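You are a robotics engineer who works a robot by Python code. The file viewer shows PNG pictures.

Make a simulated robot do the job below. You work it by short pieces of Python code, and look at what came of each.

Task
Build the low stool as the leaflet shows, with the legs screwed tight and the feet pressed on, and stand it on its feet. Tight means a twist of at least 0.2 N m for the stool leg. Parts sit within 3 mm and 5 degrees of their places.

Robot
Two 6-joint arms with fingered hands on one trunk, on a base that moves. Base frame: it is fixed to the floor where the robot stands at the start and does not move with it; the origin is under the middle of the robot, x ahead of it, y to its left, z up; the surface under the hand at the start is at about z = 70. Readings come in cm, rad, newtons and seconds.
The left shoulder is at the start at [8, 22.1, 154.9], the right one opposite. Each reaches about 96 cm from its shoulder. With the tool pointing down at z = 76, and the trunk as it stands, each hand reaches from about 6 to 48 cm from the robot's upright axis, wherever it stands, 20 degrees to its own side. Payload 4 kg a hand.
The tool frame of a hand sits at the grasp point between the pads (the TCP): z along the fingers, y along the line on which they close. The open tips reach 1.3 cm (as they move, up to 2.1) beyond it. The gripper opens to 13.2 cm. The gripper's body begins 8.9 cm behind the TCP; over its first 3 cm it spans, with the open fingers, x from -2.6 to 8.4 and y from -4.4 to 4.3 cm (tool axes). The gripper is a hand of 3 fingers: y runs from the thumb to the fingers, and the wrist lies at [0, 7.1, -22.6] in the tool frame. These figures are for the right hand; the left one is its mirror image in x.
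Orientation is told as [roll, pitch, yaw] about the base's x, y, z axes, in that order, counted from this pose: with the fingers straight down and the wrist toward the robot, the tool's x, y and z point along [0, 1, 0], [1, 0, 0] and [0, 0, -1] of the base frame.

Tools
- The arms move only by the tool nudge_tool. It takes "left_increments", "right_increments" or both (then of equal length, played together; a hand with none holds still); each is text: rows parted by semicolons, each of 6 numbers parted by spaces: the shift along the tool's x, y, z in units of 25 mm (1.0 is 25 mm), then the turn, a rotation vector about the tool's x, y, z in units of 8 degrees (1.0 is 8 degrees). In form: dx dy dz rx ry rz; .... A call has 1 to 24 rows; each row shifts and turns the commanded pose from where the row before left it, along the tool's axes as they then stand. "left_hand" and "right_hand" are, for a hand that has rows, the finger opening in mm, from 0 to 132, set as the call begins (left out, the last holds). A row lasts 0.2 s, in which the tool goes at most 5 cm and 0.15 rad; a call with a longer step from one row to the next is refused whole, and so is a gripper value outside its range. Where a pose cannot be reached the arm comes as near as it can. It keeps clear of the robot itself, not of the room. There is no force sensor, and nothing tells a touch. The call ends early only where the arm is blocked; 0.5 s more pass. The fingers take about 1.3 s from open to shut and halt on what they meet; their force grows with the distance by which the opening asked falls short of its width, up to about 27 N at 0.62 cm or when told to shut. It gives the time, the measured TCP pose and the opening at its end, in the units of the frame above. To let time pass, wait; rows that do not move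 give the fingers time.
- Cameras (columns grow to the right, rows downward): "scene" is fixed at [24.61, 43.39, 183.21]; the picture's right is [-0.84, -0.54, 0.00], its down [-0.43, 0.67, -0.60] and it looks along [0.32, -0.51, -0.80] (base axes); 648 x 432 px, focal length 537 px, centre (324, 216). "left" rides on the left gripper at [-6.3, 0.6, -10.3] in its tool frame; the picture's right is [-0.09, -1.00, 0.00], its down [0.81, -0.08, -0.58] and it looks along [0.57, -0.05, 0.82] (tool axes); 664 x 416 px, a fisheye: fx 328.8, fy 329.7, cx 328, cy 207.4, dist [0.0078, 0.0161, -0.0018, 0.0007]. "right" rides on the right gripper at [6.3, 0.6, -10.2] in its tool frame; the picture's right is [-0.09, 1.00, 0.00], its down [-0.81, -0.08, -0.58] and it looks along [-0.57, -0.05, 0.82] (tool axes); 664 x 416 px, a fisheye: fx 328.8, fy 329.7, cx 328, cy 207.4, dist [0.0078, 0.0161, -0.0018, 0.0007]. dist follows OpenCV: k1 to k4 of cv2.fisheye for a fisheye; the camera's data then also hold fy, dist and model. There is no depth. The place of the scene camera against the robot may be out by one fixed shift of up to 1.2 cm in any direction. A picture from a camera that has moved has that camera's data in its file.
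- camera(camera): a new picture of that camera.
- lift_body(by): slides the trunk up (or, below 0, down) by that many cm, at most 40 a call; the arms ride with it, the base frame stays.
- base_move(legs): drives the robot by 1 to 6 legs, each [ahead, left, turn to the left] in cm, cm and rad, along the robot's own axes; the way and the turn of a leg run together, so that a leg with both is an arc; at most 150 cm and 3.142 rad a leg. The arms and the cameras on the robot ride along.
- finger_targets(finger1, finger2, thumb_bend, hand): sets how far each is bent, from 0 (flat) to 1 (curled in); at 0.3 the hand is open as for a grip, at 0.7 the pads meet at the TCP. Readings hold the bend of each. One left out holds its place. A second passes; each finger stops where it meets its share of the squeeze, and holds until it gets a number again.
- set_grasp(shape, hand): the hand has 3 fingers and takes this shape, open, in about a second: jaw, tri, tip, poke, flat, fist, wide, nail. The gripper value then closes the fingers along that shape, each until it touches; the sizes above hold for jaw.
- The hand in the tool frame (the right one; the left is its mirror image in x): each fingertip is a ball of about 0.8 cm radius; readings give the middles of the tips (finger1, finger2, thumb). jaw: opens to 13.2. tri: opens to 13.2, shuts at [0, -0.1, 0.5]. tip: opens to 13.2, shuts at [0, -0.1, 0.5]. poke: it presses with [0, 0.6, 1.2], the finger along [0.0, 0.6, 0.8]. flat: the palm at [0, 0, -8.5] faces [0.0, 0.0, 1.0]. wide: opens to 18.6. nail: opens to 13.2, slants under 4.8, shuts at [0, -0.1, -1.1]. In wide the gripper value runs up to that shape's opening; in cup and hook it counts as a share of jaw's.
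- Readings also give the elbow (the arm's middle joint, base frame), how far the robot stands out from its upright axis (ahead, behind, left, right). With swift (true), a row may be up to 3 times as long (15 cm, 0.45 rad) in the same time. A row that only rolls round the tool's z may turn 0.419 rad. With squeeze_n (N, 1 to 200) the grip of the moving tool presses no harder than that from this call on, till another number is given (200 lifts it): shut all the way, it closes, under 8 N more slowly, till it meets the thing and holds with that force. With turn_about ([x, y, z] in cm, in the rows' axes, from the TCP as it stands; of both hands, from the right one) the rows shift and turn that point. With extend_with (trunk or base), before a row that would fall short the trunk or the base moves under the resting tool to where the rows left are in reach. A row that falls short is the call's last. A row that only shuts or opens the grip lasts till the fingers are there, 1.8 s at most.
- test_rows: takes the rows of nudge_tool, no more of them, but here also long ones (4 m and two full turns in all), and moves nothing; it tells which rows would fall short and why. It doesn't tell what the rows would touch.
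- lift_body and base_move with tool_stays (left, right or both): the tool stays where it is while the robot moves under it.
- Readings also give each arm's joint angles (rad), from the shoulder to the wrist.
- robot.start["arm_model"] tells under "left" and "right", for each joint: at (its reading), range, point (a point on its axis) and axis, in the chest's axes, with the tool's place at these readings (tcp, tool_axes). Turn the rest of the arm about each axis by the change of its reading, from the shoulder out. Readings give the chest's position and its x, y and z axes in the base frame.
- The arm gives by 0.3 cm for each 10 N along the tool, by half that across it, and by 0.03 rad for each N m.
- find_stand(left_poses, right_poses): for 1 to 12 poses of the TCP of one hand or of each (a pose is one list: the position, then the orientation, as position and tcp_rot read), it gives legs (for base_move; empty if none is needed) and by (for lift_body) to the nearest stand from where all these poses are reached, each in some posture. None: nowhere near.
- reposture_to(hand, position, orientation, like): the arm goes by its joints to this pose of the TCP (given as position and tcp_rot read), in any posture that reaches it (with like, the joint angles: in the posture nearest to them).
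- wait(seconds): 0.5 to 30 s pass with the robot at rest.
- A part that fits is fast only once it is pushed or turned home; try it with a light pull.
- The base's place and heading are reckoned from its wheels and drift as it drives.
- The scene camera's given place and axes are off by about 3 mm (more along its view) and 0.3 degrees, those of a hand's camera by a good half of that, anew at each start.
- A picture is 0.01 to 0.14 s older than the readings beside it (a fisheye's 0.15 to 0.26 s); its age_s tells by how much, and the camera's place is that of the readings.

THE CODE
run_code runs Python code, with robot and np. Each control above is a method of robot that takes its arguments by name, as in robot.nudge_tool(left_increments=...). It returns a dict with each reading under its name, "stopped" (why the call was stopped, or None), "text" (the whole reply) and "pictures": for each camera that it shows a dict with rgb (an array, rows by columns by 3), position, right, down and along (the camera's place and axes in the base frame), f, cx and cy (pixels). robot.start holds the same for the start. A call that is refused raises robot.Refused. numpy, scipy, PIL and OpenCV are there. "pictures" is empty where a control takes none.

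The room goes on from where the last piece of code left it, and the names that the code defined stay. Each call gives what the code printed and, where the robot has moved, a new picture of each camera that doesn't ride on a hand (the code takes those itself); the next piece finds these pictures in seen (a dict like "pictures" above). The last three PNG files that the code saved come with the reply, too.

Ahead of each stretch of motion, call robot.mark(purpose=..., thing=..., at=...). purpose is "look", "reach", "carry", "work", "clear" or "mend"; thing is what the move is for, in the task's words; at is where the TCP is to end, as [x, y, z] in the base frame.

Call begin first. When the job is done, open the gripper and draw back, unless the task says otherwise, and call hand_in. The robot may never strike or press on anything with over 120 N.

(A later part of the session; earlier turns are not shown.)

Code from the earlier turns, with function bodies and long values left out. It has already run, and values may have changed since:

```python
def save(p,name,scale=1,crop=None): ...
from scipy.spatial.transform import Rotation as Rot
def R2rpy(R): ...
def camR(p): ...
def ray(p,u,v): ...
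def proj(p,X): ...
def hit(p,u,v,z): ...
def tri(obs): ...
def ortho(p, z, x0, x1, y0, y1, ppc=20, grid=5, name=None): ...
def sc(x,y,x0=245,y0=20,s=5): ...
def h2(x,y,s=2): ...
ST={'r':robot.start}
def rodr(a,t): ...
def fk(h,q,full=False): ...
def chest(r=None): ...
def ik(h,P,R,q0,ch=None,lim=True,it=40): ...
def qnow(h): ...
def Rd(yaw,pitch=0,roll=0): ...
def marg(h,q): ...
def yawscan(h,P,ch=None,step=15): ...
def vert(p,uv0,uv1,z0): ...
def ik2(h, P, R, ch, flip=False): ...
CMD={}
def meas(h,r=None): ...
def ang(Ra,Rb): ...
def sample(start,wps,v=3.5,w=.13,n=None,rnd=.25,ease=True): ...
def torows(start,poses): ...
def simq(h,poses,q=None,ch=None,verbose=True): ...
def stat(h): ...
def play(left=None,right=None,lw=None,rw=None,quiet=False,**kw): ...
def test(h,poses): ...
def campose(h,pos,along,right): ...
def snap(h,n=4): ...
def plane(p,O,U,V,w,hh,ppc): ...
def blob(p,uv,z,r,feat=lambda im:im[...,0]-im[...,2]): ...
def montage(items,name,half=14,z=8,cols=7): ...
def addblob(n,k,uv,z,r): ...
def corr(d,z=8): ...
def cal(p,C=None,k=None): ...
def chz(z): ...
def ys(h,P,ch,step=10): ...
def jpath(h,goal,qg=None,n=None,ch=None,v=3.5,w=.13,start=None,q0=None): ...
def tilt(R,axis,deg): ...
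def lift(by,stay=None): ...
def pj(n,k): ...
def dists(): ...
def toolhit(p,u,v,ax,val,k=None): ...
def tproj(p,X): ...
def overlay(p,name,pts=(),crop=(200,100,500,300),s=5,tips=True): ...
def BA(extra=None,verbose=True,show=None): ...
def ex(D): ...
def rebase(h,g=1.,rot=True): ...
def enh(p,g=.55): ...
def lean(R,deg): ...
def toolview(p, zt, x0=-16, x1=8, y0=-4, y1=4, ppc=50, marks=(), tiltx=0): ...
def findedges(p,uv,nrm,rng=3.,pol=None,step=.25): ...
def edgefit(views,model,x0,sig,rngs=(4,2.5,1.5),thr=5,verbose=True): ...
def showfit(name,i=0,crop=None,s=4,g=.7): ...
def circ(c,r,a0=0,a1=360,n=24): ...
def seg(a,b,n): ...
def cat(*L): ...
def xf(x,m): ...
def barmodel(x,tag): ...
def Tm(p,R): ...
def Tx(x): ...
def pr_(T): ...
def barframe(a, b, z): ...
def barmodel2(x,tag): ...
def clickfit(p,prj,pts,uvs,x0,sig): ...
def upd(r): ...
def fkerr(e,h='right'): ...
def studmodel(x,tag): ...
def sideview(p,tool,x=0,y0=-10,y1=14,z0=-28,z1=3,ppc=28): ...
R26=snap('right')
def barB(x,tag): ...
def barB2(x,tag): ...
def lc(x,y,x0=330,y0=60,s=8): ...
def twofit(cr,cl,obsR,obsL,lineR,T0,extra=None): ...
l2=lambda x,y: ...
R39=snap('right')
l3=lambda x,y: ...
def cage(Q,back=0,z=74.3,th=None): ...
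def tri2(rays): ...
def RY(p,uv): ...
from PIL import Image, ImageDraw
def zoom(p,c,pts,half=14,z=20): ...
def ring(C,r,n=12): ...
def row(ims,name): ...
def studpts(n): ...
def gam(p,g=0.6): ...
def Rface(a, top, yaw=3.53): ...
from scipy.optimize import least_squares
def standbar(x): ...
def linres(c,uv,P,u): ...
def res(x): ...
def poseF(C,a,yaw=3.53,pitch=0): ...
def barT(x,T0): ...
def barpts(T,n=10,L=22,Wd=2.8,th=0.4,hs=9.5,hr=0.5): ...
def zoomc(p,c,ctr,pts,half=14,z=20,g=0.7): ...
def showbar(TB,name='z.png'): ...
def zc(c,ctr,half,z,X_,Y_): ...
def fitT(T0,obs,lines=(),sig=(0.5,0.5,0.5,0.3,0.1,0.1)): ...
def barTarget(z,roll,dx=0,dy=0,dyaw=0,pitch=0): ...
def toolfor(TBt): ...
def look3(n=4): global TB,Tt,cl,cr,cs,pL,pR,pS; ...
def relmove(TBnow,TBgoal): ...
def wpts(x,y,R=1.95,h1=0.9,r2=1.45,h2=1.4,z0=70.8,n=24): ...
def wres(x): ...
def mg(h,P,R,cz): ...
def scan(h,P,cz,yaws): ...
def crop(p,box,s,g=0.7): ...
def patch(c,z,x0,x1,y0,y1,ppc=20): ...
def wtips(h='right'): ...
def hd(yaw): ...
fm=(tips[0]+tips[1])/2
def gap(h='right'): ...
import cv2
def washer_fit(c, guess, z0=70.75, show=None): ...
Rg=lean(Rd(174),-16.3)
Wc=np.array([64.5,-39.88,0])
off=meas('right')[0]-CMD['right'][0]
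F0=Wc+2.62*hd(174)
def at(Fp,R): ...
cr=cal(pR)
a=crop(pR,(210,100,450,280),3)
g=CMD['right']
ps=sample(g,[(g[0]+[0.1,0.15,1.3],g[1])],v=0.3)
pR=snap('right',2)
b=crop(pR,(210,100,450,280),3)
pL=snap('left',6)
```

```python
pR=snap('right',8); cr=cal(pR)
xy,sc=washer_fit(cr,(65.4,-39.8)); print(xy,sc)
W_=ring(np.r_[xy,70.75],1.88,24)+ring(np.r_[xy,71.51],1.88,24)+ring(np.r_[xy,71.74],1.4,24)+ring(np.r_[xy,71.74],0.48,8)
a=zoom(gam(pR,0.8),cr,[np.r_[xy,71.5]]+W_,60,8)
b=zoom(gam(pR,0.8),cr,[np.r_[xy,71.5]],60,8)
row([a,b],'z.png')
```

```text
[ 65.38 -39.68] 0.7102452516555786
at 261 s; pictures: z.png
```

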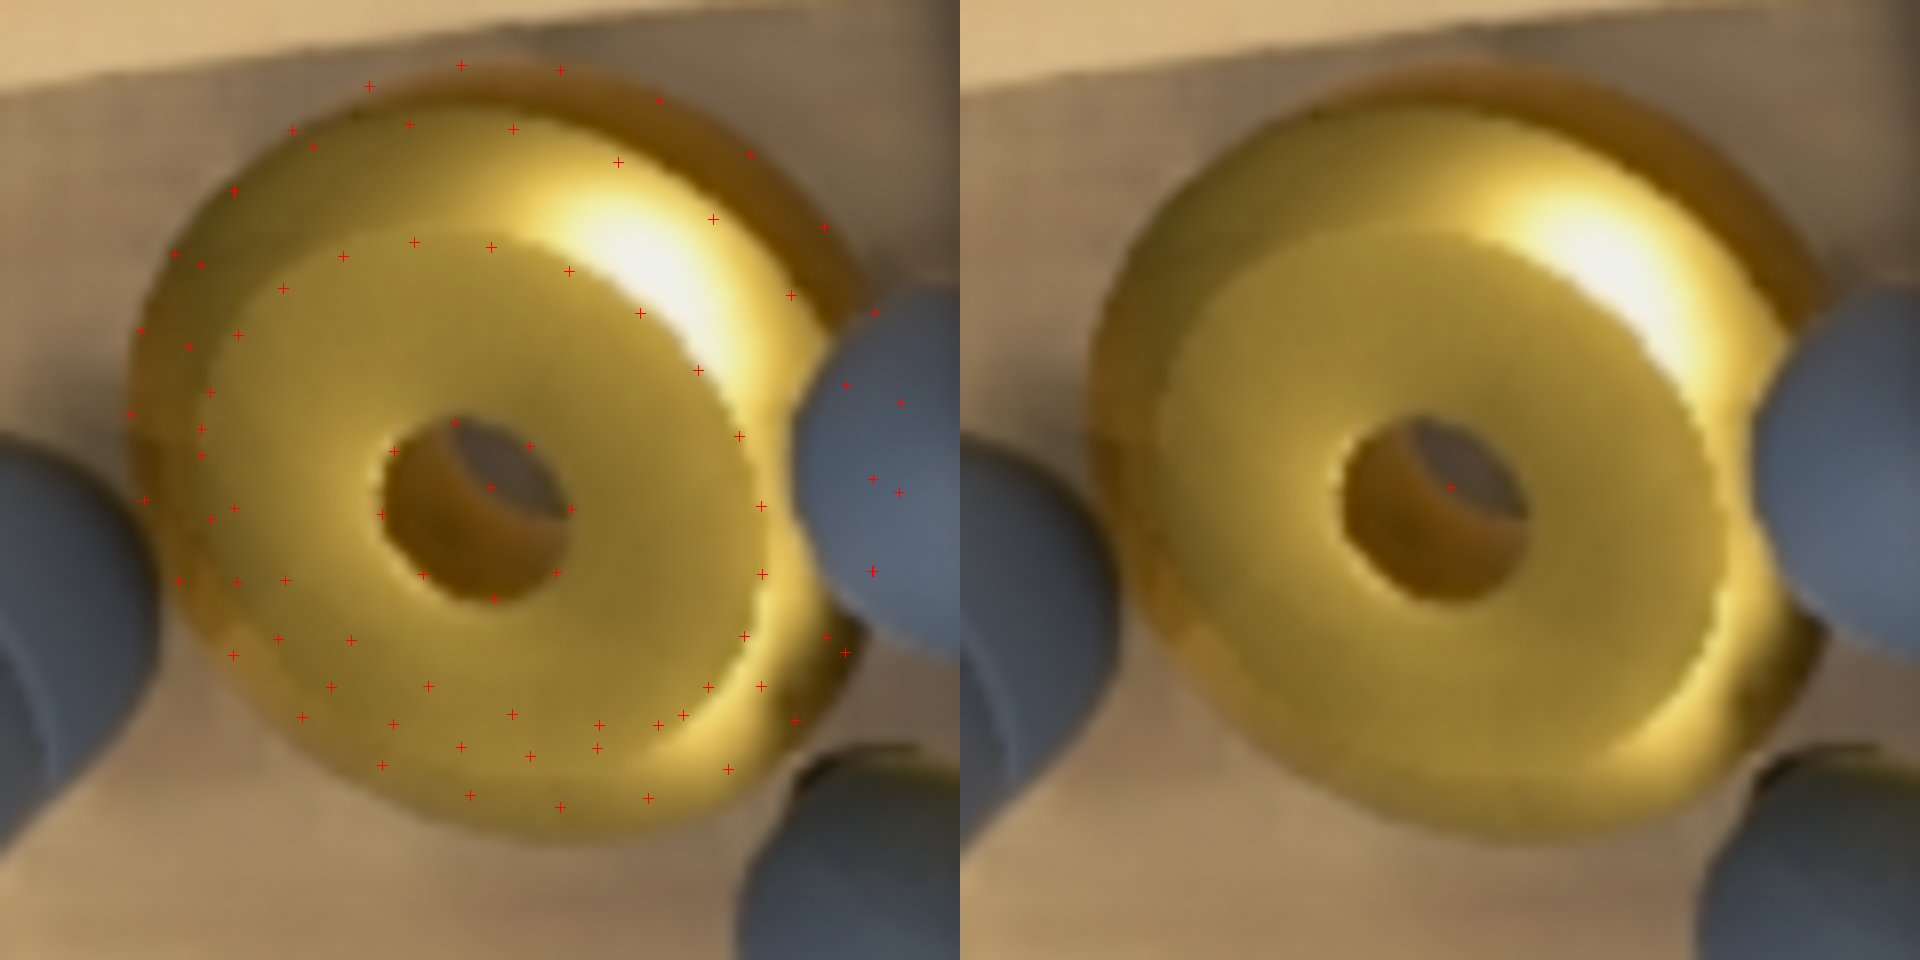

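```python
D={'t':[(200,440),(235,310),(330,245),(430,229),(530,240),(620,285),(700,370),(750,460),(768,560),(745,660),(690,735),(560,775),(400,735),(260,600)],
's':[(128,400),(160,265),(250,170),(360,112),(460,104),(560,118),(660,165),(760,255),(820,330),(850,670),(790,760),(680,828),(570,848),(420,818),(280,730),(180,605)],
'b':[(440,72),(530,62),(640,85),(750,150),(840,245)],
'h':[(460,414),(385,470),(400,555),(490,603),(555,575),(570,515),(535,450)]}
ct=np.r_[xy,71.5]
def wres2(x):
    C=x[:3]; Rw=Rot.from_rotvec([x[3],x[4],0]).as_matrix(); n=Rw[:,2]; r=[]
    for k,(rr,zz) in {'b':(1.9,0),'s':(1.9,x[5]),'t':(x[7],x[6]),'h':(x[8],x[6])}.items():
        for q in D[k]:
            o,d=RY(cr,zc(cr,ct,60,8,*q)); P=C+zz*n; t=((P-o)@n)/(d@n); r.append(np.linalg.norm(o+t*d-P)-rr)
    return np.array(r)
s=least_squares(wres2,[65.4,-39.7,71.2,0,0,0.76,1.0,1.4,0.48]); print(s.x[:3],np.degrees(s.x[3:5]),s.x[5:],np.std(s.fun))
C=s.x[:3]; Rw=Rot.from_rotvec([s.x[3],s.x[4],0]).as_matrix()
for t in wtips():
    l=Rw.T@(t-C); print('tip in washer frame: r %.2f z %.2f'%(np.hypot(l[0],l[1]),l[2]))
print('lowest',C[2]-1.9*np.sin(np.linalg.norm(s.x[3:5])))
```

```text
[ 65.2  -39.78  71.19] [4.67 4.23] [0.69 0.83 1.4  0.48] 0.020748891396649972
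tip in washer frame: r 2.26 z 1.46
tip in washer frame: r 2.47 z 1.30
tip in washer frame: r 2.76 z 1.77
lowest 70.97898555108782
at 261 s; pictures: none, as the robot has not moved
```

```python
o=ortho(cr,71.7,58,71,-46,-33,ppc=50,grid=1,name='o.png'); a=Image.open('o.png').copy()
print({k:v for k,v in pR.items() if k not in ('rgb',)})
upd(robot.wait(seconds=0.5)); stat('right'); print(ST['r']['right_fingertips'])
pR=snap('right',4); cr=cal(pR)
o=ortho(cr,71.7,58,71,-46,-33,ppc=50,grid=1,name='o.png'); b=Image.open('o.png').copy()
row([a,b],'o.png')
```

```text
{'position': array([ 61.02, -45.41,  81.9 ]), 'right': array([-0.94,  0.18, -0.28]), 'down': array([-0.01,  0.82,  0.57]), 'along': array([ 0.34,  0.54, -0.77]), 'f': 328.8, 'cx': 328.0, 'cy': 207.4, 'fy': 329.7, 'dist': array([ 0.01,  0.02, -0.  ,  0.  ]), 'model': 'fisheye', 'age_s': 0.207, 'tool': (array([ 65.26, -39.49,  72.33]), array([[-0.1 , -0.95,  0.28],
       [-1.  ,  0.1 , -0.03],
       [-0.  , -0.28, -0.96]])), 'hand': 'right', 'tips': array([[ 1.22,  1.81, -0.98],
       [-1.17,  1.63, -0.91],
       [ 0.04, -2.84,  0.4 ]]), 'stand': 1}
right t=261.4 [ 65.24 -39.5   72.31] [ -0.06  16.39 174.41] w 3.09 | meas-cmd [ 0.08 -0.06 -0.03] [ 0.05 -0.09  0.42] chest [20.03, -24.39, 143.81]
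[[1.18, 1.7, -0.99], [-1.17, 1.63, -0.91], [0.03, -2.48, 0.36]]
at 261 s; pictures: scene, o.png
```

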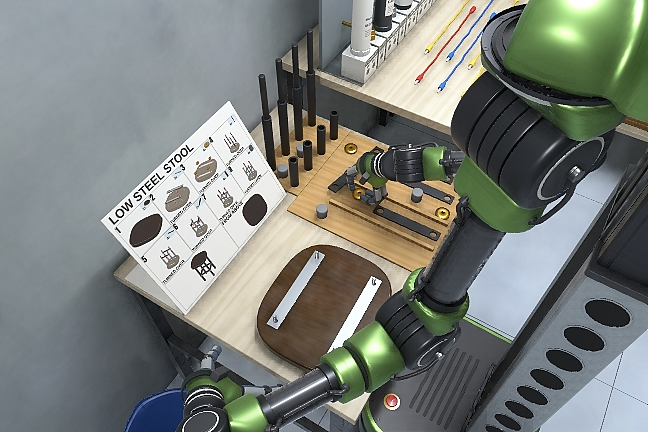

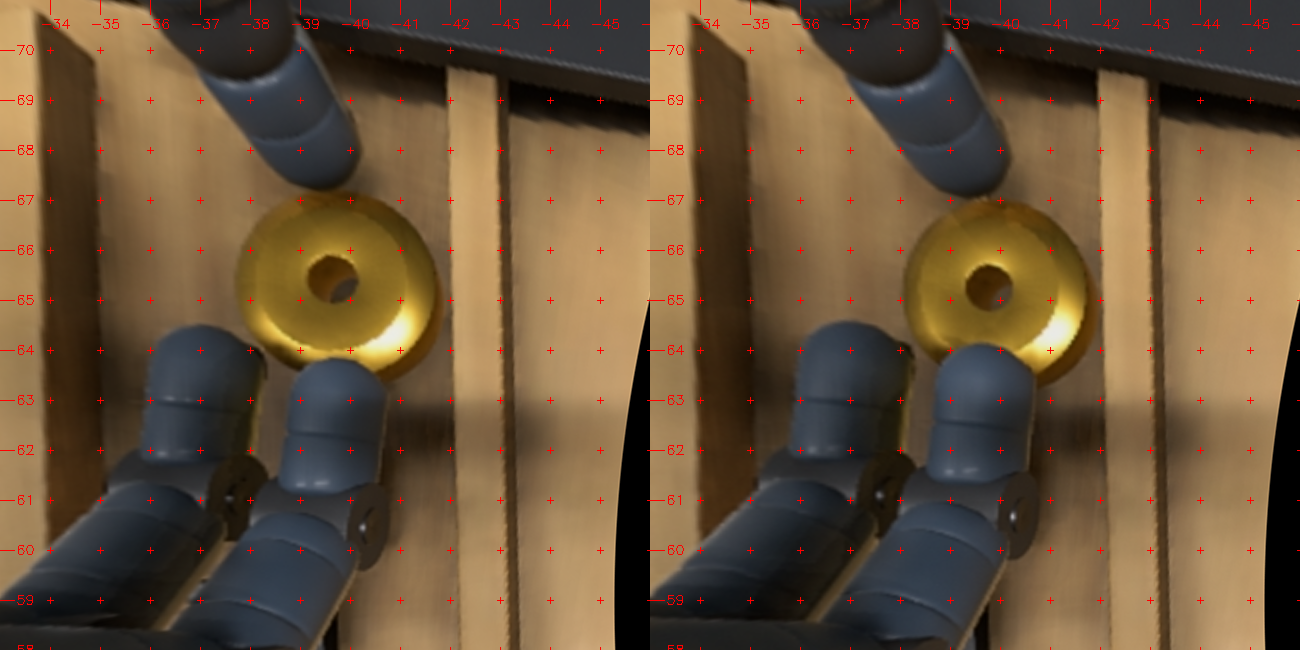

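```python
print('R39 joint',toolhit(R39,*h2(722,300),0,2.05),'now joint',toolhit(pR,*h2(905,306),0,2.05))
robot.mark(purpose='mend',thing='washer',at=[62.8,-39.5,71.6])
rebase('right')
Wc=np.r_[washer_fit(cr,(65.3,-39.8))[0],0]; print(Wc)
Rg=lean(Rd(174),-6); fm=np.array([0,-0.45,-0.07]); off=np.zeros(3)
F0=Wc+2.7*hd(174)
# rise a little, shifting toward the finger side while the thumb opens
g=at(F0+[0,0,73.6],Rg)
c=CMD['right']
play(right=sample(c,[(c[0]+[0,0,1.6],c[1]),(g[0]+[0.8,0,0.5],Rg)],v=0.9,w=0.07),squeeze_n=14)
upd(robot.finger_targets(finger1=0.76,finger2=0.76,thumb_bend=0.39,hand='right'))
play(right=sample(CMD['right'],[g],v=0.4)+[g]*2)
print(ST['r']['right_fingertips'],ST['r']['right_bend'],wtips(),gap())
pR=snap('right',3); save(pR,'r.png',2); cr=cal(pR); print(washer_fit(cr,Wc))
pL=snap('left',6); save(gam(pL),'l.png',8,crop=(310,150,420,250))
```

```text
R39 joint [ 2.05  1.33 -1.33] now joint [ 2.05  4.1  -2.05]
[ 65.2  -39.82   0.  ]
right t=263.4 [ 62.84 -39.27  73.89] [ -0.06   5.9  173.89] w 3.05 | meas-cmd [-0.04  0.22 -0.09] [ 0.07  0.09 -0.1 ] chest [20.03, -24.39, 143.81]
right t=266.1 [ 61.93 -39.32  73.58] [ -0.06   5.9  173.89] w 4.41 | meas-cmd [-0.15  0.17  0.1 ] [ 0.07  0.09 -0.1 ] chest [20.03, -24.39, 143.81]
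[[1.21, -0.36, -0.34], [-1.18, -0.26, -0.37], [0.02, -6.05, 0.35]] [0.76, 0.76, 0.39] [[ 62.12 -40.56  73.95]
 [ 62.27 -38.17  73.98]
 [ 67.95 -39.98  73.85]] 5.783132801518568
(array([ 65.28, -39.84]), 0.6216511726379395)
at 266 s; pictures: scene, r.png, l.png
```

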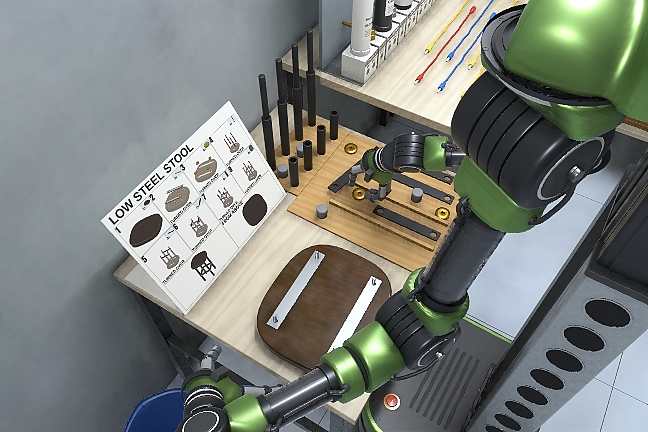

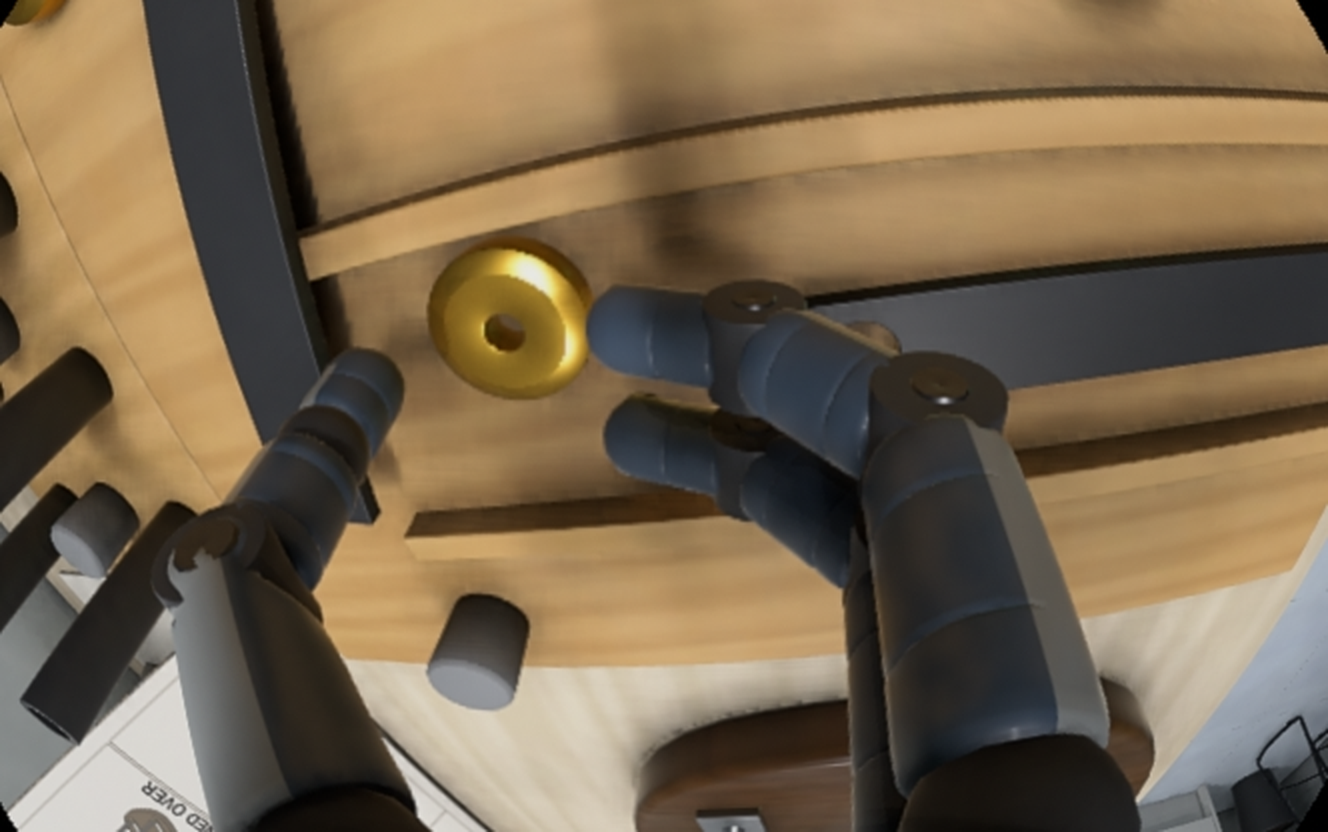

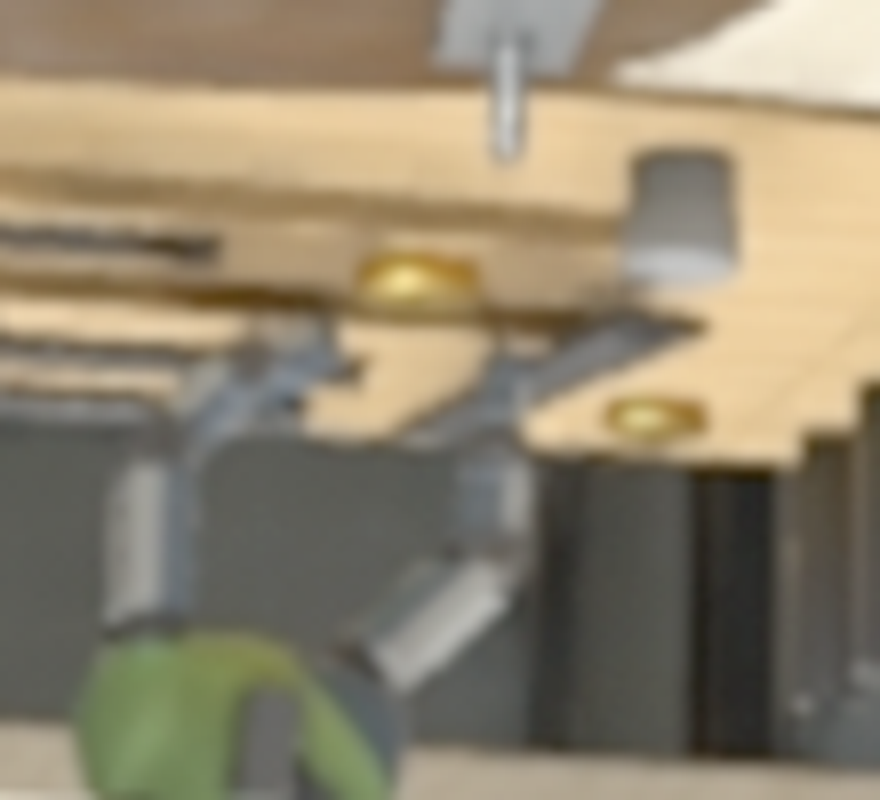

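```python
upd(robot.finger_targets(finger1=0.735,finger2=0.735,thumb_bend=0.415,hand='right'))
tips=np.array(ST['r']['right_fingertips']); print(tips,gap()); fm=(tips[0]+tips[1])/2; fm[0]=0
lam=-np.degrees(np.arcsin((0.42-fm[2]-0.08)/4.75)); print(lam)
Rg=lean(Rd(174),lam)
rebase('right'); off=np.zeros(3)
Wc=np.array([65.28,-39.9,0]); F0=Wc+2.62*hd(174)
ps=sample(CMD['right'],[at(F0+[0,0,72.9],Rg)],v=0.6); ps+=sample(ps[-1],[at(F0+[0,0,71.4],Rg)],v=0.5)
play(right=ps+[ps[-1]]*2,squeeze_n=9)
print(ST['r']['right_fingertips'],wtips())
pR=snap('right',3); save(pR,'r.png',2); cr=cal(pR); print(washer_fit(cr,Wc))
```

```text
[[ 1.17  0.17  0.12]
 [-1.19  0.28  0.26]
 [ 0.06 -5.71  0.43]] 5.939850587346452
-1.809641262103276
right t=269.5 [ 63.04 -39.55  71.84] [  0.     2.29 173.84] w 4.56 | meas-cmd [0.15 0.1  0.24] [-0.05 -0.48 -0.16] chest [20.01, -24.33, 143.94]
[[1.17, 0.17, 0.12], [-1.24, 0.27, 0.19], [0.06, -5.71, 0.43]] [[ 62.75 -40.7   71.71]
 [ 62.91 -38.29  71.64]
 [ 68.72 -40.22  71.64]]
(array([ 65.26, -39.76]), 0.8033062815666199)
at 270 s; pictures: scene, r.png
```

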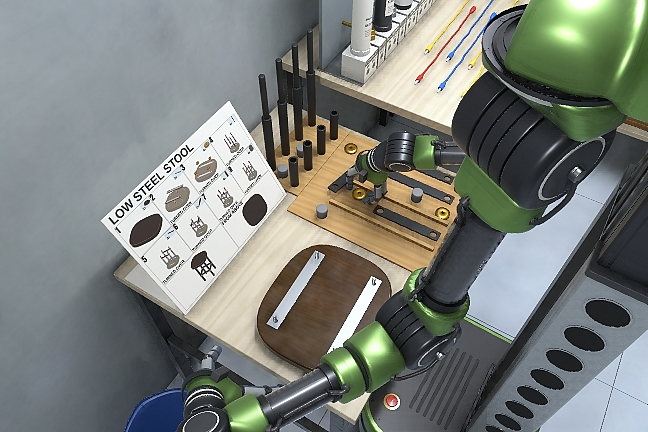

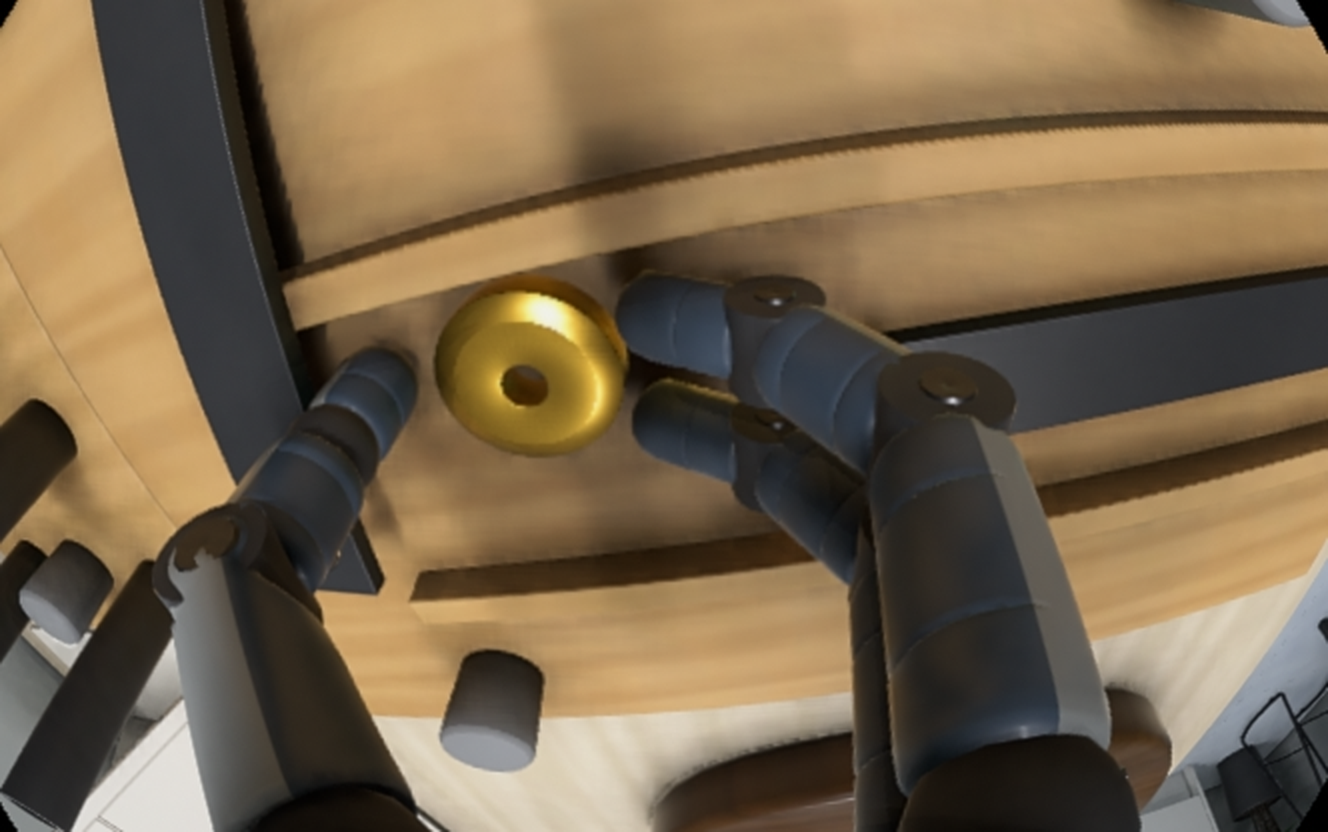

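```python
p0,R0=CMD['right']
g=(p0+[0,0,0.1],lean(Rd(174),-2.4))
play(right=[g],squeeze_n=11)
upd(robot.finger_targets(thumb_bend=0.5,hand='right')); stat('right')
print(ST['r']['right_fingertips'],ST['r']['right_bend'],wtips(),gap())
pR=snap('right',2); a=crop(pR,(160,100,400,280),3); RA=pR
if gap()<5.05:
    robot.mark(purpose='carry',thing='washer',at=[62.14,3.44,78.0])
    ps=sample(g,[(g[0]+[0.0,0.15,1.3],g[1])],v=0.45)
    play(right=ps+[ps[-1]]*4)
    print(ST['r']['right_fingertips'],ST['r']['right_bend'],wtips(),gap())
pR=snap('right',2); b=crop(pR,(160,100,400,280),3)
row([a,b],'z.png')
```

```text
right t=270.4 [ 63.01 -39.54  71.84] [  0.     2.52 173.89] w 4.48 | meas-cmd [0.12 0.11 0.14] [-0.01 -0.12 -0.11] chest [20.07, -24.43, 143.83]
right t=271.7 [ 63.1  -39.62  71.93] [  0.06   3.15 173.89] w 3.26 | meas-cmd [0.21 0.03 0.23] [-0.14 -0.74 -0.11] chest [20.08, -24.43, 143.83]
[[1.17, 0.4, 0.28], [-1.15, 0.4, 0.27], [0.0, -4.21, 0.38]] [0.72, 0.73, 0.5] [[ 62.59 -40.74  71.63]
 [ 62.84 -38.44  71.64]
 [ 67.3  -40.07  71.78]] 4.611195615022204
right t=273.6 [ 62.85 -39.61  72.96] [  0.06   2.35 173.84] w 3.14 | meas-cmd [-0.04 -0.11 -0.04] [-0.05  0.06 -0.17] chest [20.11, -24.45, 143.83]
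[[1.21, 0.21, 0.25], [-1.19, 0.15, 0.19], [-0.04, -4.33, 0.41]] [0.73, 0.73, 0.5] [[ 62.52 -40.79  72.7 ]
 [ 62.84 -38.41  72.76]
 [ 67.17 -40.04  72.73]] 4.514000443065995
at 274 s; pictures: scene, z.png
```

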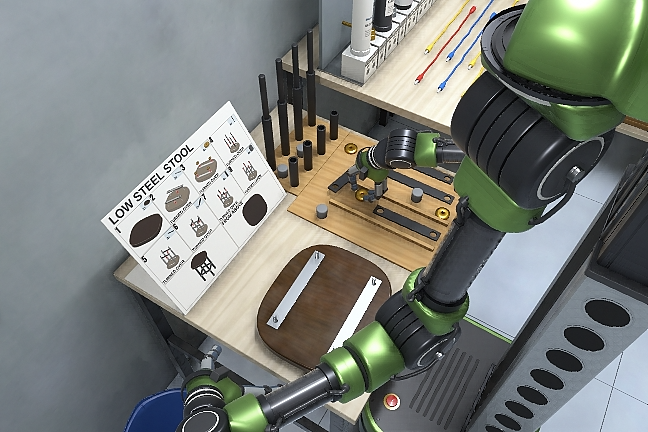

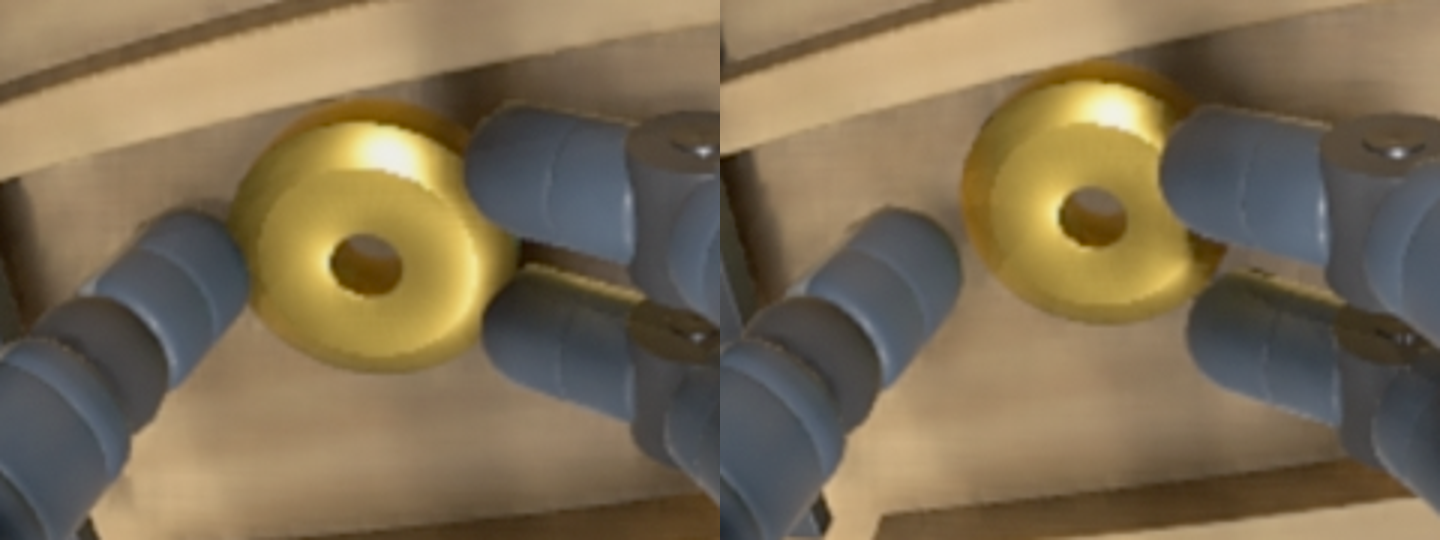

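```python
cA=cal(RA); TA=Tm(*RA['tool']); tA=np.array([(TA@np.r_[t,1])[:3] for t in RA['tips']])
xy,_=washer_fit(cA,(64.9,-39.7)); print(xy)
def sph(c,C,r,n=24):
    d=C-np.array(c['position']); d/=np.linalg.norm(d); a=np.cross(d,[0,0,1]); a/=np.linalg.norm(a); b=np.cross(d,a)
    return [C+r*(np.cos(t)*a+np.sin(t)*b) for t in np.linspace(0,2*np.pi,n,endpoint=False)]
W_=ring(np.r_[xy,70.75],1.9,24)+ring(np.r_[xy,71.5],1.9,24)+ring(np.r_[xy,71.74],1.4,24)+ring(np.r_[xy,71.74],0.48,8)
S_=sum([sph(cA,t,0.8) for t in tA],[])
a=zoom(gam(RA,0.8),cA,[np.r_[xy,71.5]]+W_+S_,90,8); a=a.crop((0,250,1440,1200)); a.save('z.png')
for t in tA: print(np.hypot(*(t[:2]-xy)),t[2])
```

```text
[ 64.64 -39.84]
2.2366795037245373 71.62960285365727
2.2828658733881833 71.63727123597883
2.670414684465841 71.78200807270636
at 274 s; pictures: z.png
```

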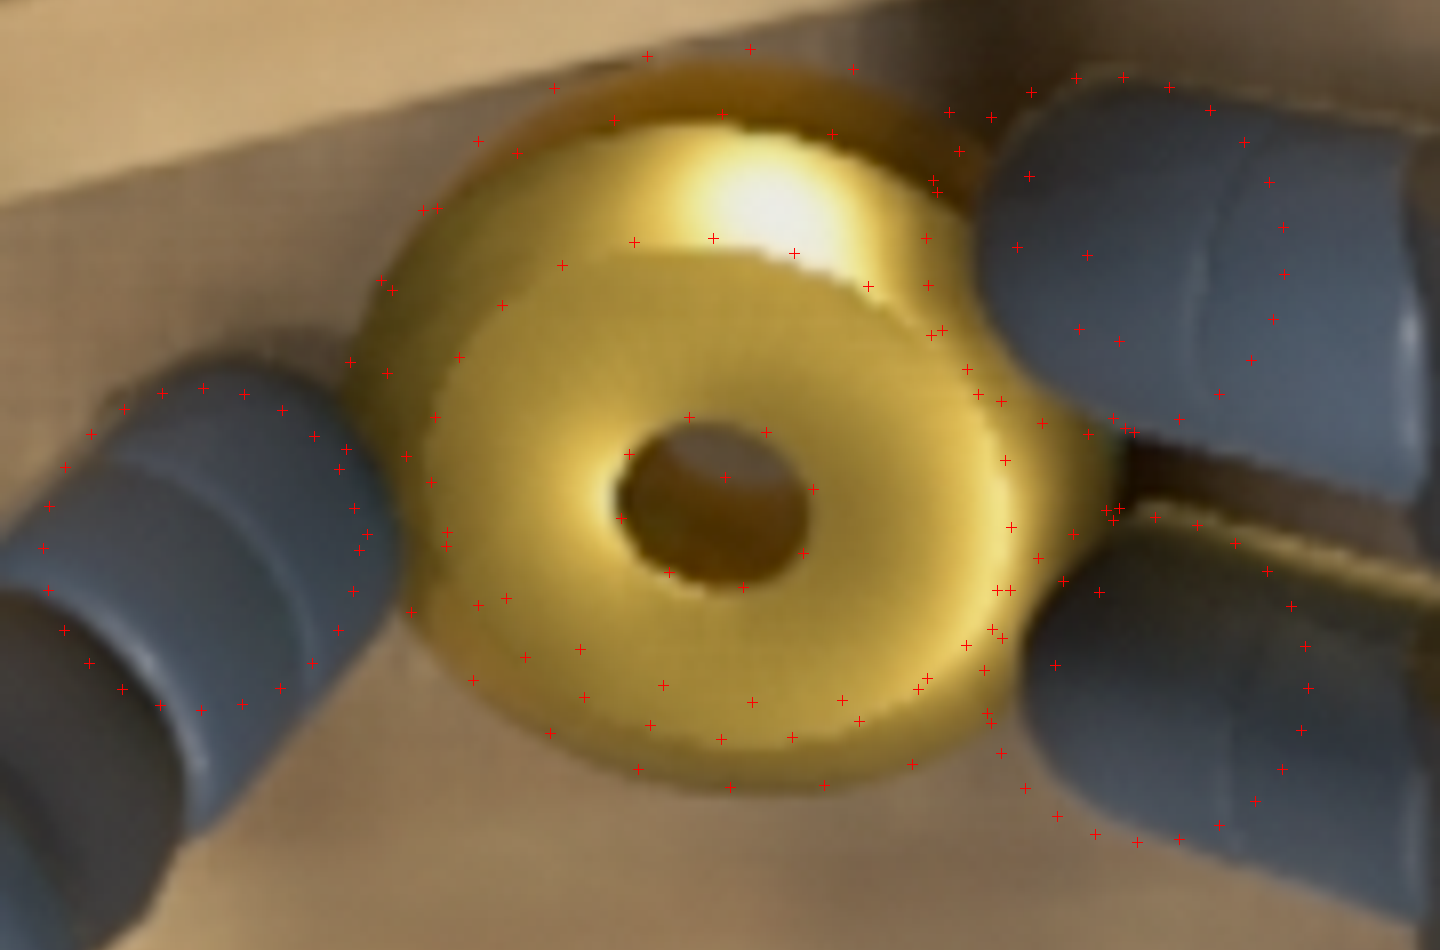

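```python
robot.mark(purpose='mend',thing='washer',at=[61.9,-39.5,71.4])
upd(robot.finger_targets(finger1=0.765,finger2=0.765,thumb_bend=0.385,hand='right'))
tips=np.array(ST['r']['right_fingertips']); print(tips,gap(),wtips()); fm=(tips[0]+tips[1])/2; fm[0]=0
pR=snap('right',3); cr=cal(pR); Wc=np.r_[washer_fit(cr,(64.7,-39.8))[0],0]; print(Wc)
lam=-np.degrees(np.arcsin((0.40-fm[2]-0.03)/4.6)); print(lam)
Rg=lean(Rd(174),lam)
rebase('right'); off=np.zeros(3)
F0=Wc+2.5*hd(174)
ps=sample(CMD['right'],[at(F0+[0,0,72.7],Rg)],v=0.5,w=0.05); ps+=sample(ps[-1],[at(F0+[0,0,71.9],Rg),at(F0+[0.6,0.05,71.5],Rg)],v=0.4)
play(right=ps+[ps[-1]]*2,squeeze_n=12)
print(ST['r']['right_fingertips'],wtips())
upd(robot.finger_targets(thumb_bend=0.58,hand='right')); 
play(right=[CMD['right']]*1)
print(ST['r']['right_fingertips'],ST['r']['right_bend'],wtips(),gap())
pR=snap('right',3); save(pR,'r.png',2); RA=pR
```

```text
[[ 1.16 -0.23 -0.14]
 [-1.19 -0.13 -0.19]
 [ 0.02 -6.37  0.37]] 6.213076934981572 [[ 62.93 -40.79  73.09]
 [ 63.08 -38.44  73.13]
 [ 69.17 -40.32  72.83]]
[ 64.48 -39.88   0.  ]
-6.678863547119338
right t=277.8 [ 62.48 -39.56  71.39] [  0.17   7.05 173.89] w 4.65 | meas-cmd [ 0.05 -0.01  0.07] [-0.21 -0.35 -0.13] chest [20.09, -24.45, 143.83]
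[[1.28, -0.16, -0.29], [-1.19, -0.13, -0.19], [0.04, -6.23, 0.38]] [[ 62.47 -40.84  71.7 ]
 [ 62.71 -38.39  71.59]
 [ 68.67 -40.26  71.78]]
right t=279.6 [ 62.6  -39.45  71.55] [  0.     7.33 173.89] w 3.24 | meas-cmd [0.17 0.1  0.23] [-0.07 -0.65 -0.11] chest [20.06, -24.46, 143.83]
[[1.17, 0.02, -0.08], [-1.15, -0.08, -0.21], [0.13, -4.49, 0.52]] [0.75, 0.75, 0.44] [[ 62.45 -40.61  71.63]
 [ 62.77 -38.31  71.77]
 [ 67.08 -40.06  71.61]] 4.509304270062068
at 280 s; pictures: scene, r.png
```

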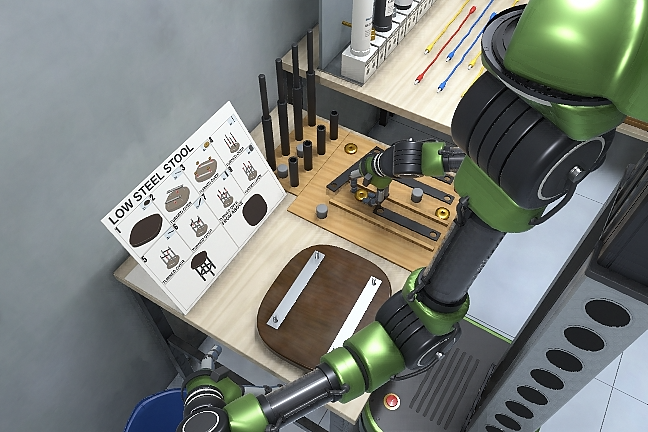

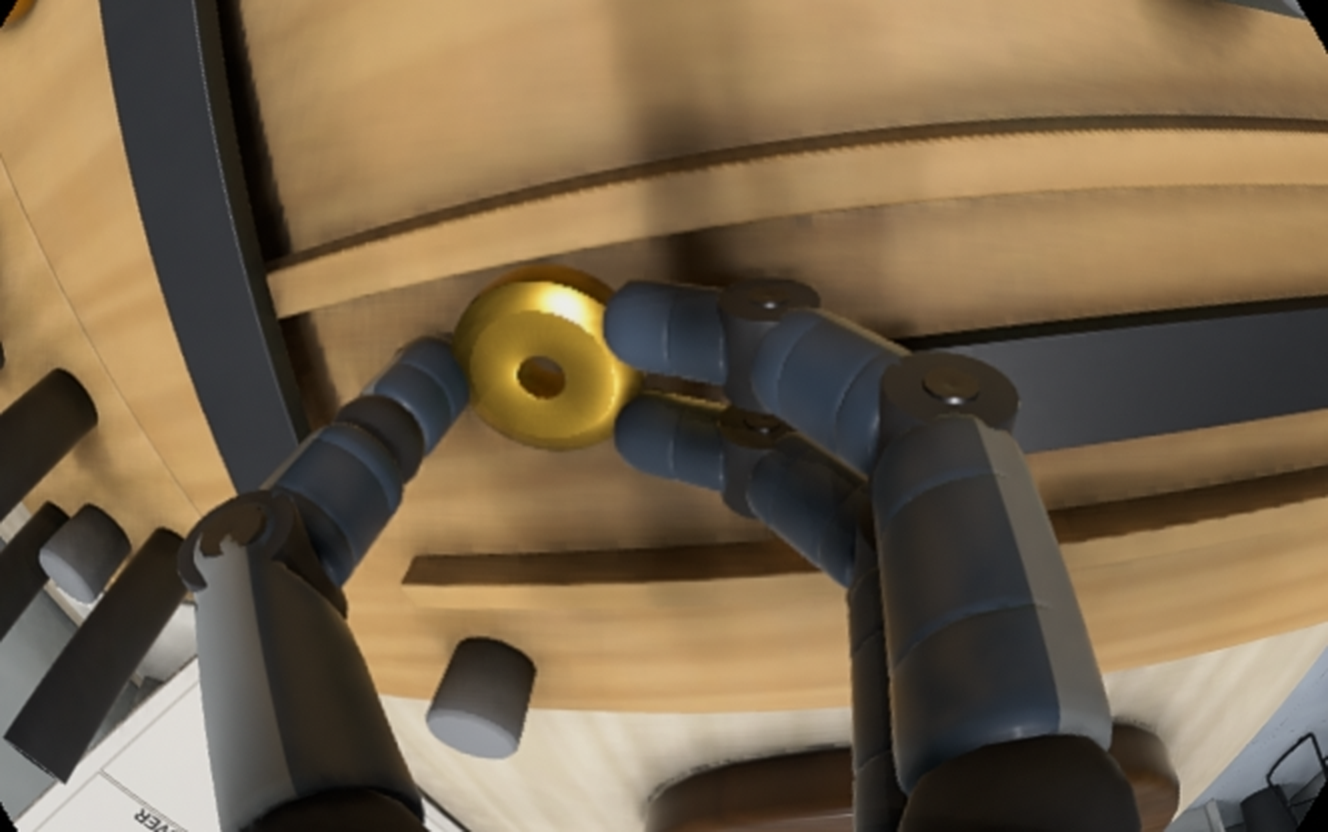

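```python
a=crop(pR,(160,100,400,280),3)
g=CMD['right']
robot.mark(purpose='carry',thing='washer',at=[62.14,3.44,78.0])
ps=sample(g,[(g[0]+[0.1,0.15,1.1],g[1])],v=0.5)
play(right=ps+[ps[-1]]*3)
print(ST['r']['right_fingertips'],ST['r']['right_bend'],wtips(),gap())
pR=snap('right',2); b=crop(pR,(160,100,400,280),3)
row([a,b],'z.png')
```

```text
right t=281.1 [ 62.62 -39.18  72.42] [  0.     6.7  173.95] w 3.17 | meas-cmd [0.09 0.22 0.  ] [-0.   -0.02 -0.05] chest [20.1, -24.45, 143.83]
[[1.23, 0.15, -0.12], [-1.21, -0.12, -0.08], [0.08, -4.42, 0.46]] [0.74, 0.75, 0.45] [[ 62.33 -40.39  72.52]
 [ 62.86 -37.99  72.51]
 [ 67.03 -39.73  72.48]] 4.470215319198841
at 281 s; pictures: scene, z.png
```

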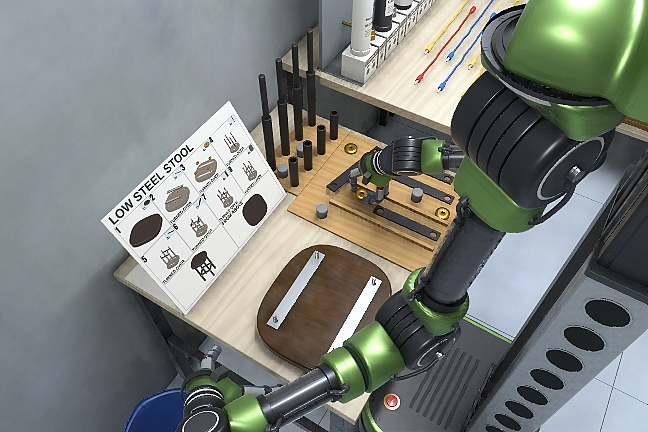

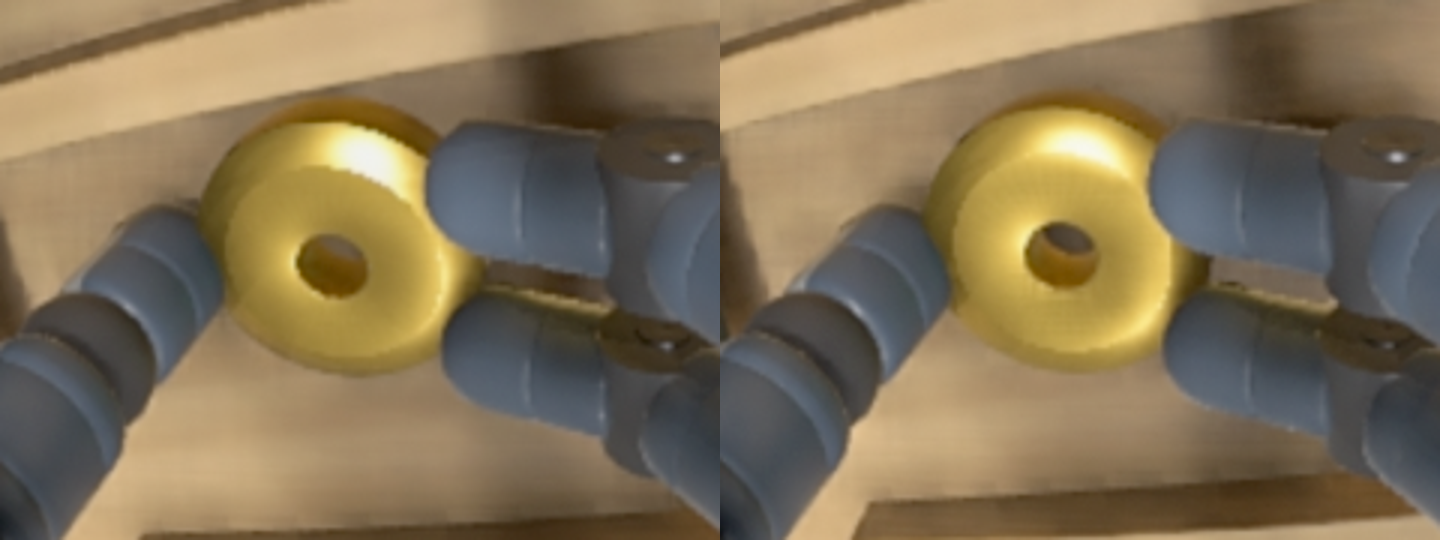

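```python
a=b
g=CMD['right']
ps=sample(g,[(g[0]+[0.0,0.1,0.7],g[1])],v=0.35)
play(right=ps+[ps[-1]]*2)
print(ST['r']['right_fingertips'],ST['r']['right_bend'],wtips(),gap())
pR=snap('right',3); b=crop(pR,(160,100,400,280),3)
row([a,b],'z.png')
```

```text
right t=282.4 [ 62.46 -39.26  73.01] [  0.06   6.7  174.06] w 3.17 | meas-cmd [-0.07  0.04 -0.11] [-0.06 -0.02  0.06] chest [20.1, -24.45, 143.83]
[[1.23, 0.15, -0.12], [-1.21, -0.12, -0.08], [0.08, -4.42, 0.46]] [0.74, 0.75, 0.45] [[ 62.17 -40.47  73.11]
 [ 62.69 -38.07  73.1 ]
 [ 66.87 -39.8   73.07]] 4.470215319198841
at 282 s; pictures: scene, z.png
```

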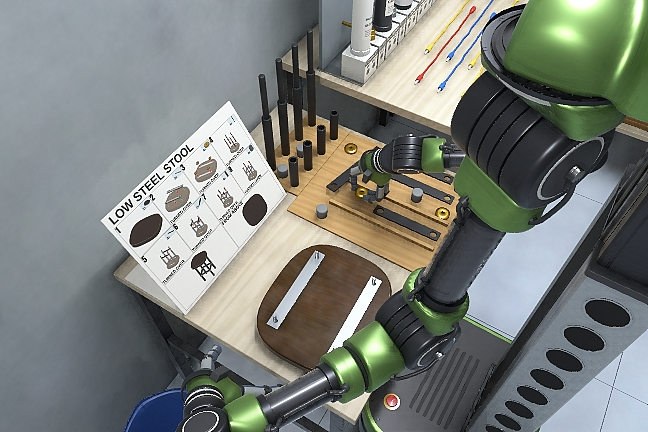

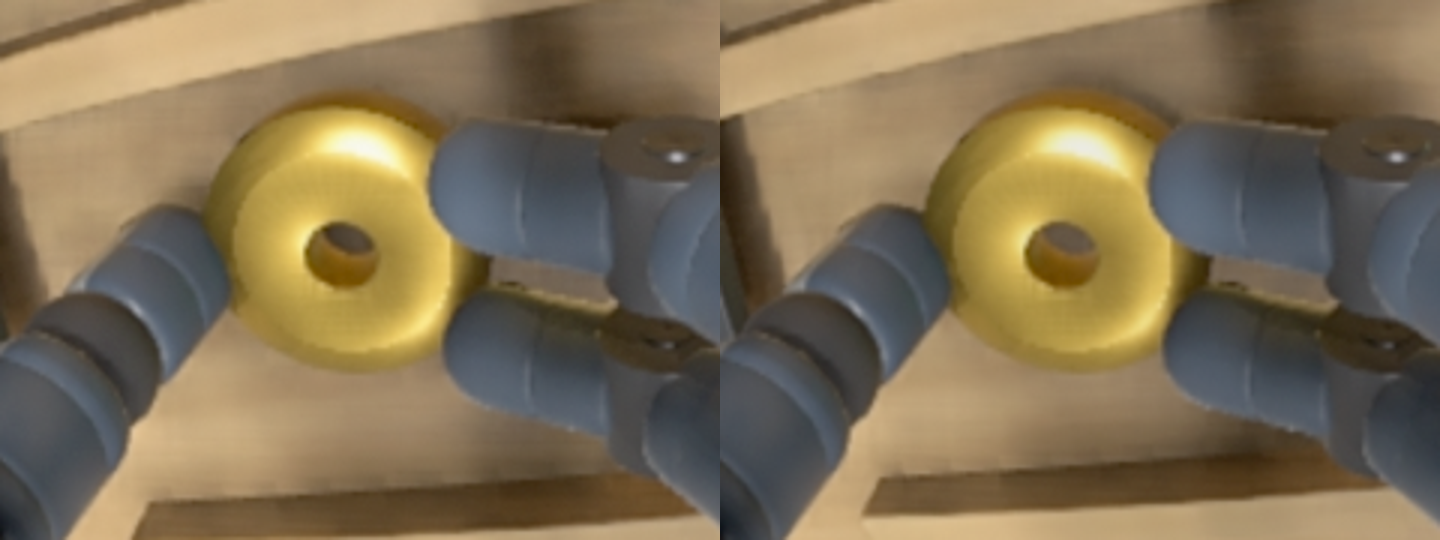

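```python
from scipy.ndimage import map_coordinates, gaussian_filter
def P2(c,P):
    uv=np.array(proj(c,np.atleast_2d(P))); 
    return uv.T if (uv.shape[0]==2 and uv.shape[1]!=2) else uv
def circfit(c,C0,n0,circles,mask=None,rngs=(5,3,2,1.5),show=None,fixn=False,fixz=False,feat=None):
    """circles: (r,h,side) side: 0 all, +1 only the half toward the camera, -1 away. returns centre, normal"""
    img=gaussian_filter(np.log(np.asarray(c['rgb'],float)+15),(0.6,0.6,0)) if feat is None else feat
    n0=np.array(n0,float); n0/=np.linalg.norm(n0); a0=np.cross(n0,[0,1,0.01]); a0/=np.linalg.norm(a0); b0=np.cross(n0,a0); B=np.c_[a0,b0,n0]
    cam=np.array(c['position'])
    def pts(x,L):
        Rw=B@Rot.from_rotvec([x[3],x[4],0]).as_matrix(); return (Rw@L.T).T+C0+B@x[:3]
    x=np.zeros(5)
    for rg in rngs:
        Ls=[];Tg=[]
        cl_=B.T@(cam-C0); ph=np.arctan2(cl_[1],cl_[0])
        for r,h,side in circles:
            for t in np.linspace(0,2*np.pi,int(20+r*24),endpoint=False):
                if side*np.cos(t-ph)<0.45*abs(side): continue
                Ls.append([r*np.cos(t),r*np.sin(t),h]); Tg.append([r*np.cos(t+0.02),r*np.sin(t+0.02),h])
        Ls=np.array(Ls); uv=P2(c,pts(x,Ls)); tg=P2(c,pts(x,np.array(Tg)))-uv; tg/=np.linalg.norm(tg,axis=1)[:,None]; nr=np.c_[-tg[:,1],tg[:,0]]
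        ss=np.arange(-rg,rg+0.01,0.2); Q=uv[:,None]+ss[None,:,None]*nr[:,None]
        def sm(Q): return np.stack([map_coordinates(img[...,k],[Q[...,1],Q[...,0]],order=1,mode='nearest') for k in range(img.shape[2])],-1)
        G=np.linalg.norm(sm(Q+0.5*nr[:,None])-sm(Q-0.5*nr[:,None]),axis=-1)
        j=G.argmax(1); ok=(j>0)&(j<len(ss)-1)&(G.max(1)>0.04)
        if mask is not None: ok&=map_coordinates(mask.astype(float),[uv[:,1],uv[:,0]],order=0,mode='nearest')<0.5
        tgt=uv+ss[j][:,None]*nr; w=np.minimum(G.max(1)/0.15,1)
        sg=np.array([1,1,0.001 if fixz else 1,0.0005 if fixn else 0.3,0.0005 if fixn else 0.3])
        f=lambda x: np.r_[(((P2(c,pts(x,Ls[ok]))-tgt[ok])*nr[ok]).sum(1))*w[ok],0.3*x/sg]
        s=least_squares(f,x,loss='soft_l1',f_scale=0.4); x=s.x
    C=C0+B@x[:3]; n=(B@Rot.from_rotvec([x[3],x[4],0]).as_matrix())[:,2]
    if show:
        u0=P2(c,C)[0]; half=int(np.abs(uv-u0).max())+8; z=max(2,int(400/half))
        im=zoom(gam(c,0.8),c,[C]+list(pts(x,Ls[ok])),half,z); im.save(show)
    return C,n,float(np.median(np.abs(s.fun[:-5]))),int(ok.sum())
def fingermask(p):
    g=np.asarray(p['rgb'],float); m=(g[...,2]>0.8*g[...,0])&(g.max(2)<200)
    return cv2.dilate(m.astype(np.uint8),np.ones((7,7),np.uint8))>0
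WC=[(0.48,1.0,0),(1.4,1.0,1),(1.9,0.75,0),(1.9,0.0,1)]
pR=snap('right',8); cr=cal(pR); Tt=Tm(*meas('right'))
tw=wtips(); C0=np.r_[washer_fit(cr,(64.5,-39.5),z0=72.2)[0],72.2]
C,n,e,k=circfit(cr,C0,[0,-0.08,1],WC,fingermask(pR),show='z.png'); print(C,n,e,k)
Wtool=(np.linalg.inv(Tt)@np.r_[C,1])[:3]; Wn=Tt[:3,:3].T@n; print(Wtool,Wn)
for t in tw: l=t-C; print('r %.2f h %.2f'%(np.linalg.norm(l-(l@n)*n),l@n))
```

```text
[ 64.68 -39.37  71.99] [-0.11 -0.08  0.99] 0.34026825254522014 94
[-0.12 -2.08  1.27] [ 0.1  -0.01 -1.  ]
r 2.56 h 1.49
r 2.32 h 1.22
r 2.33 h 0.86
at 282 s; pictures: z.png
```

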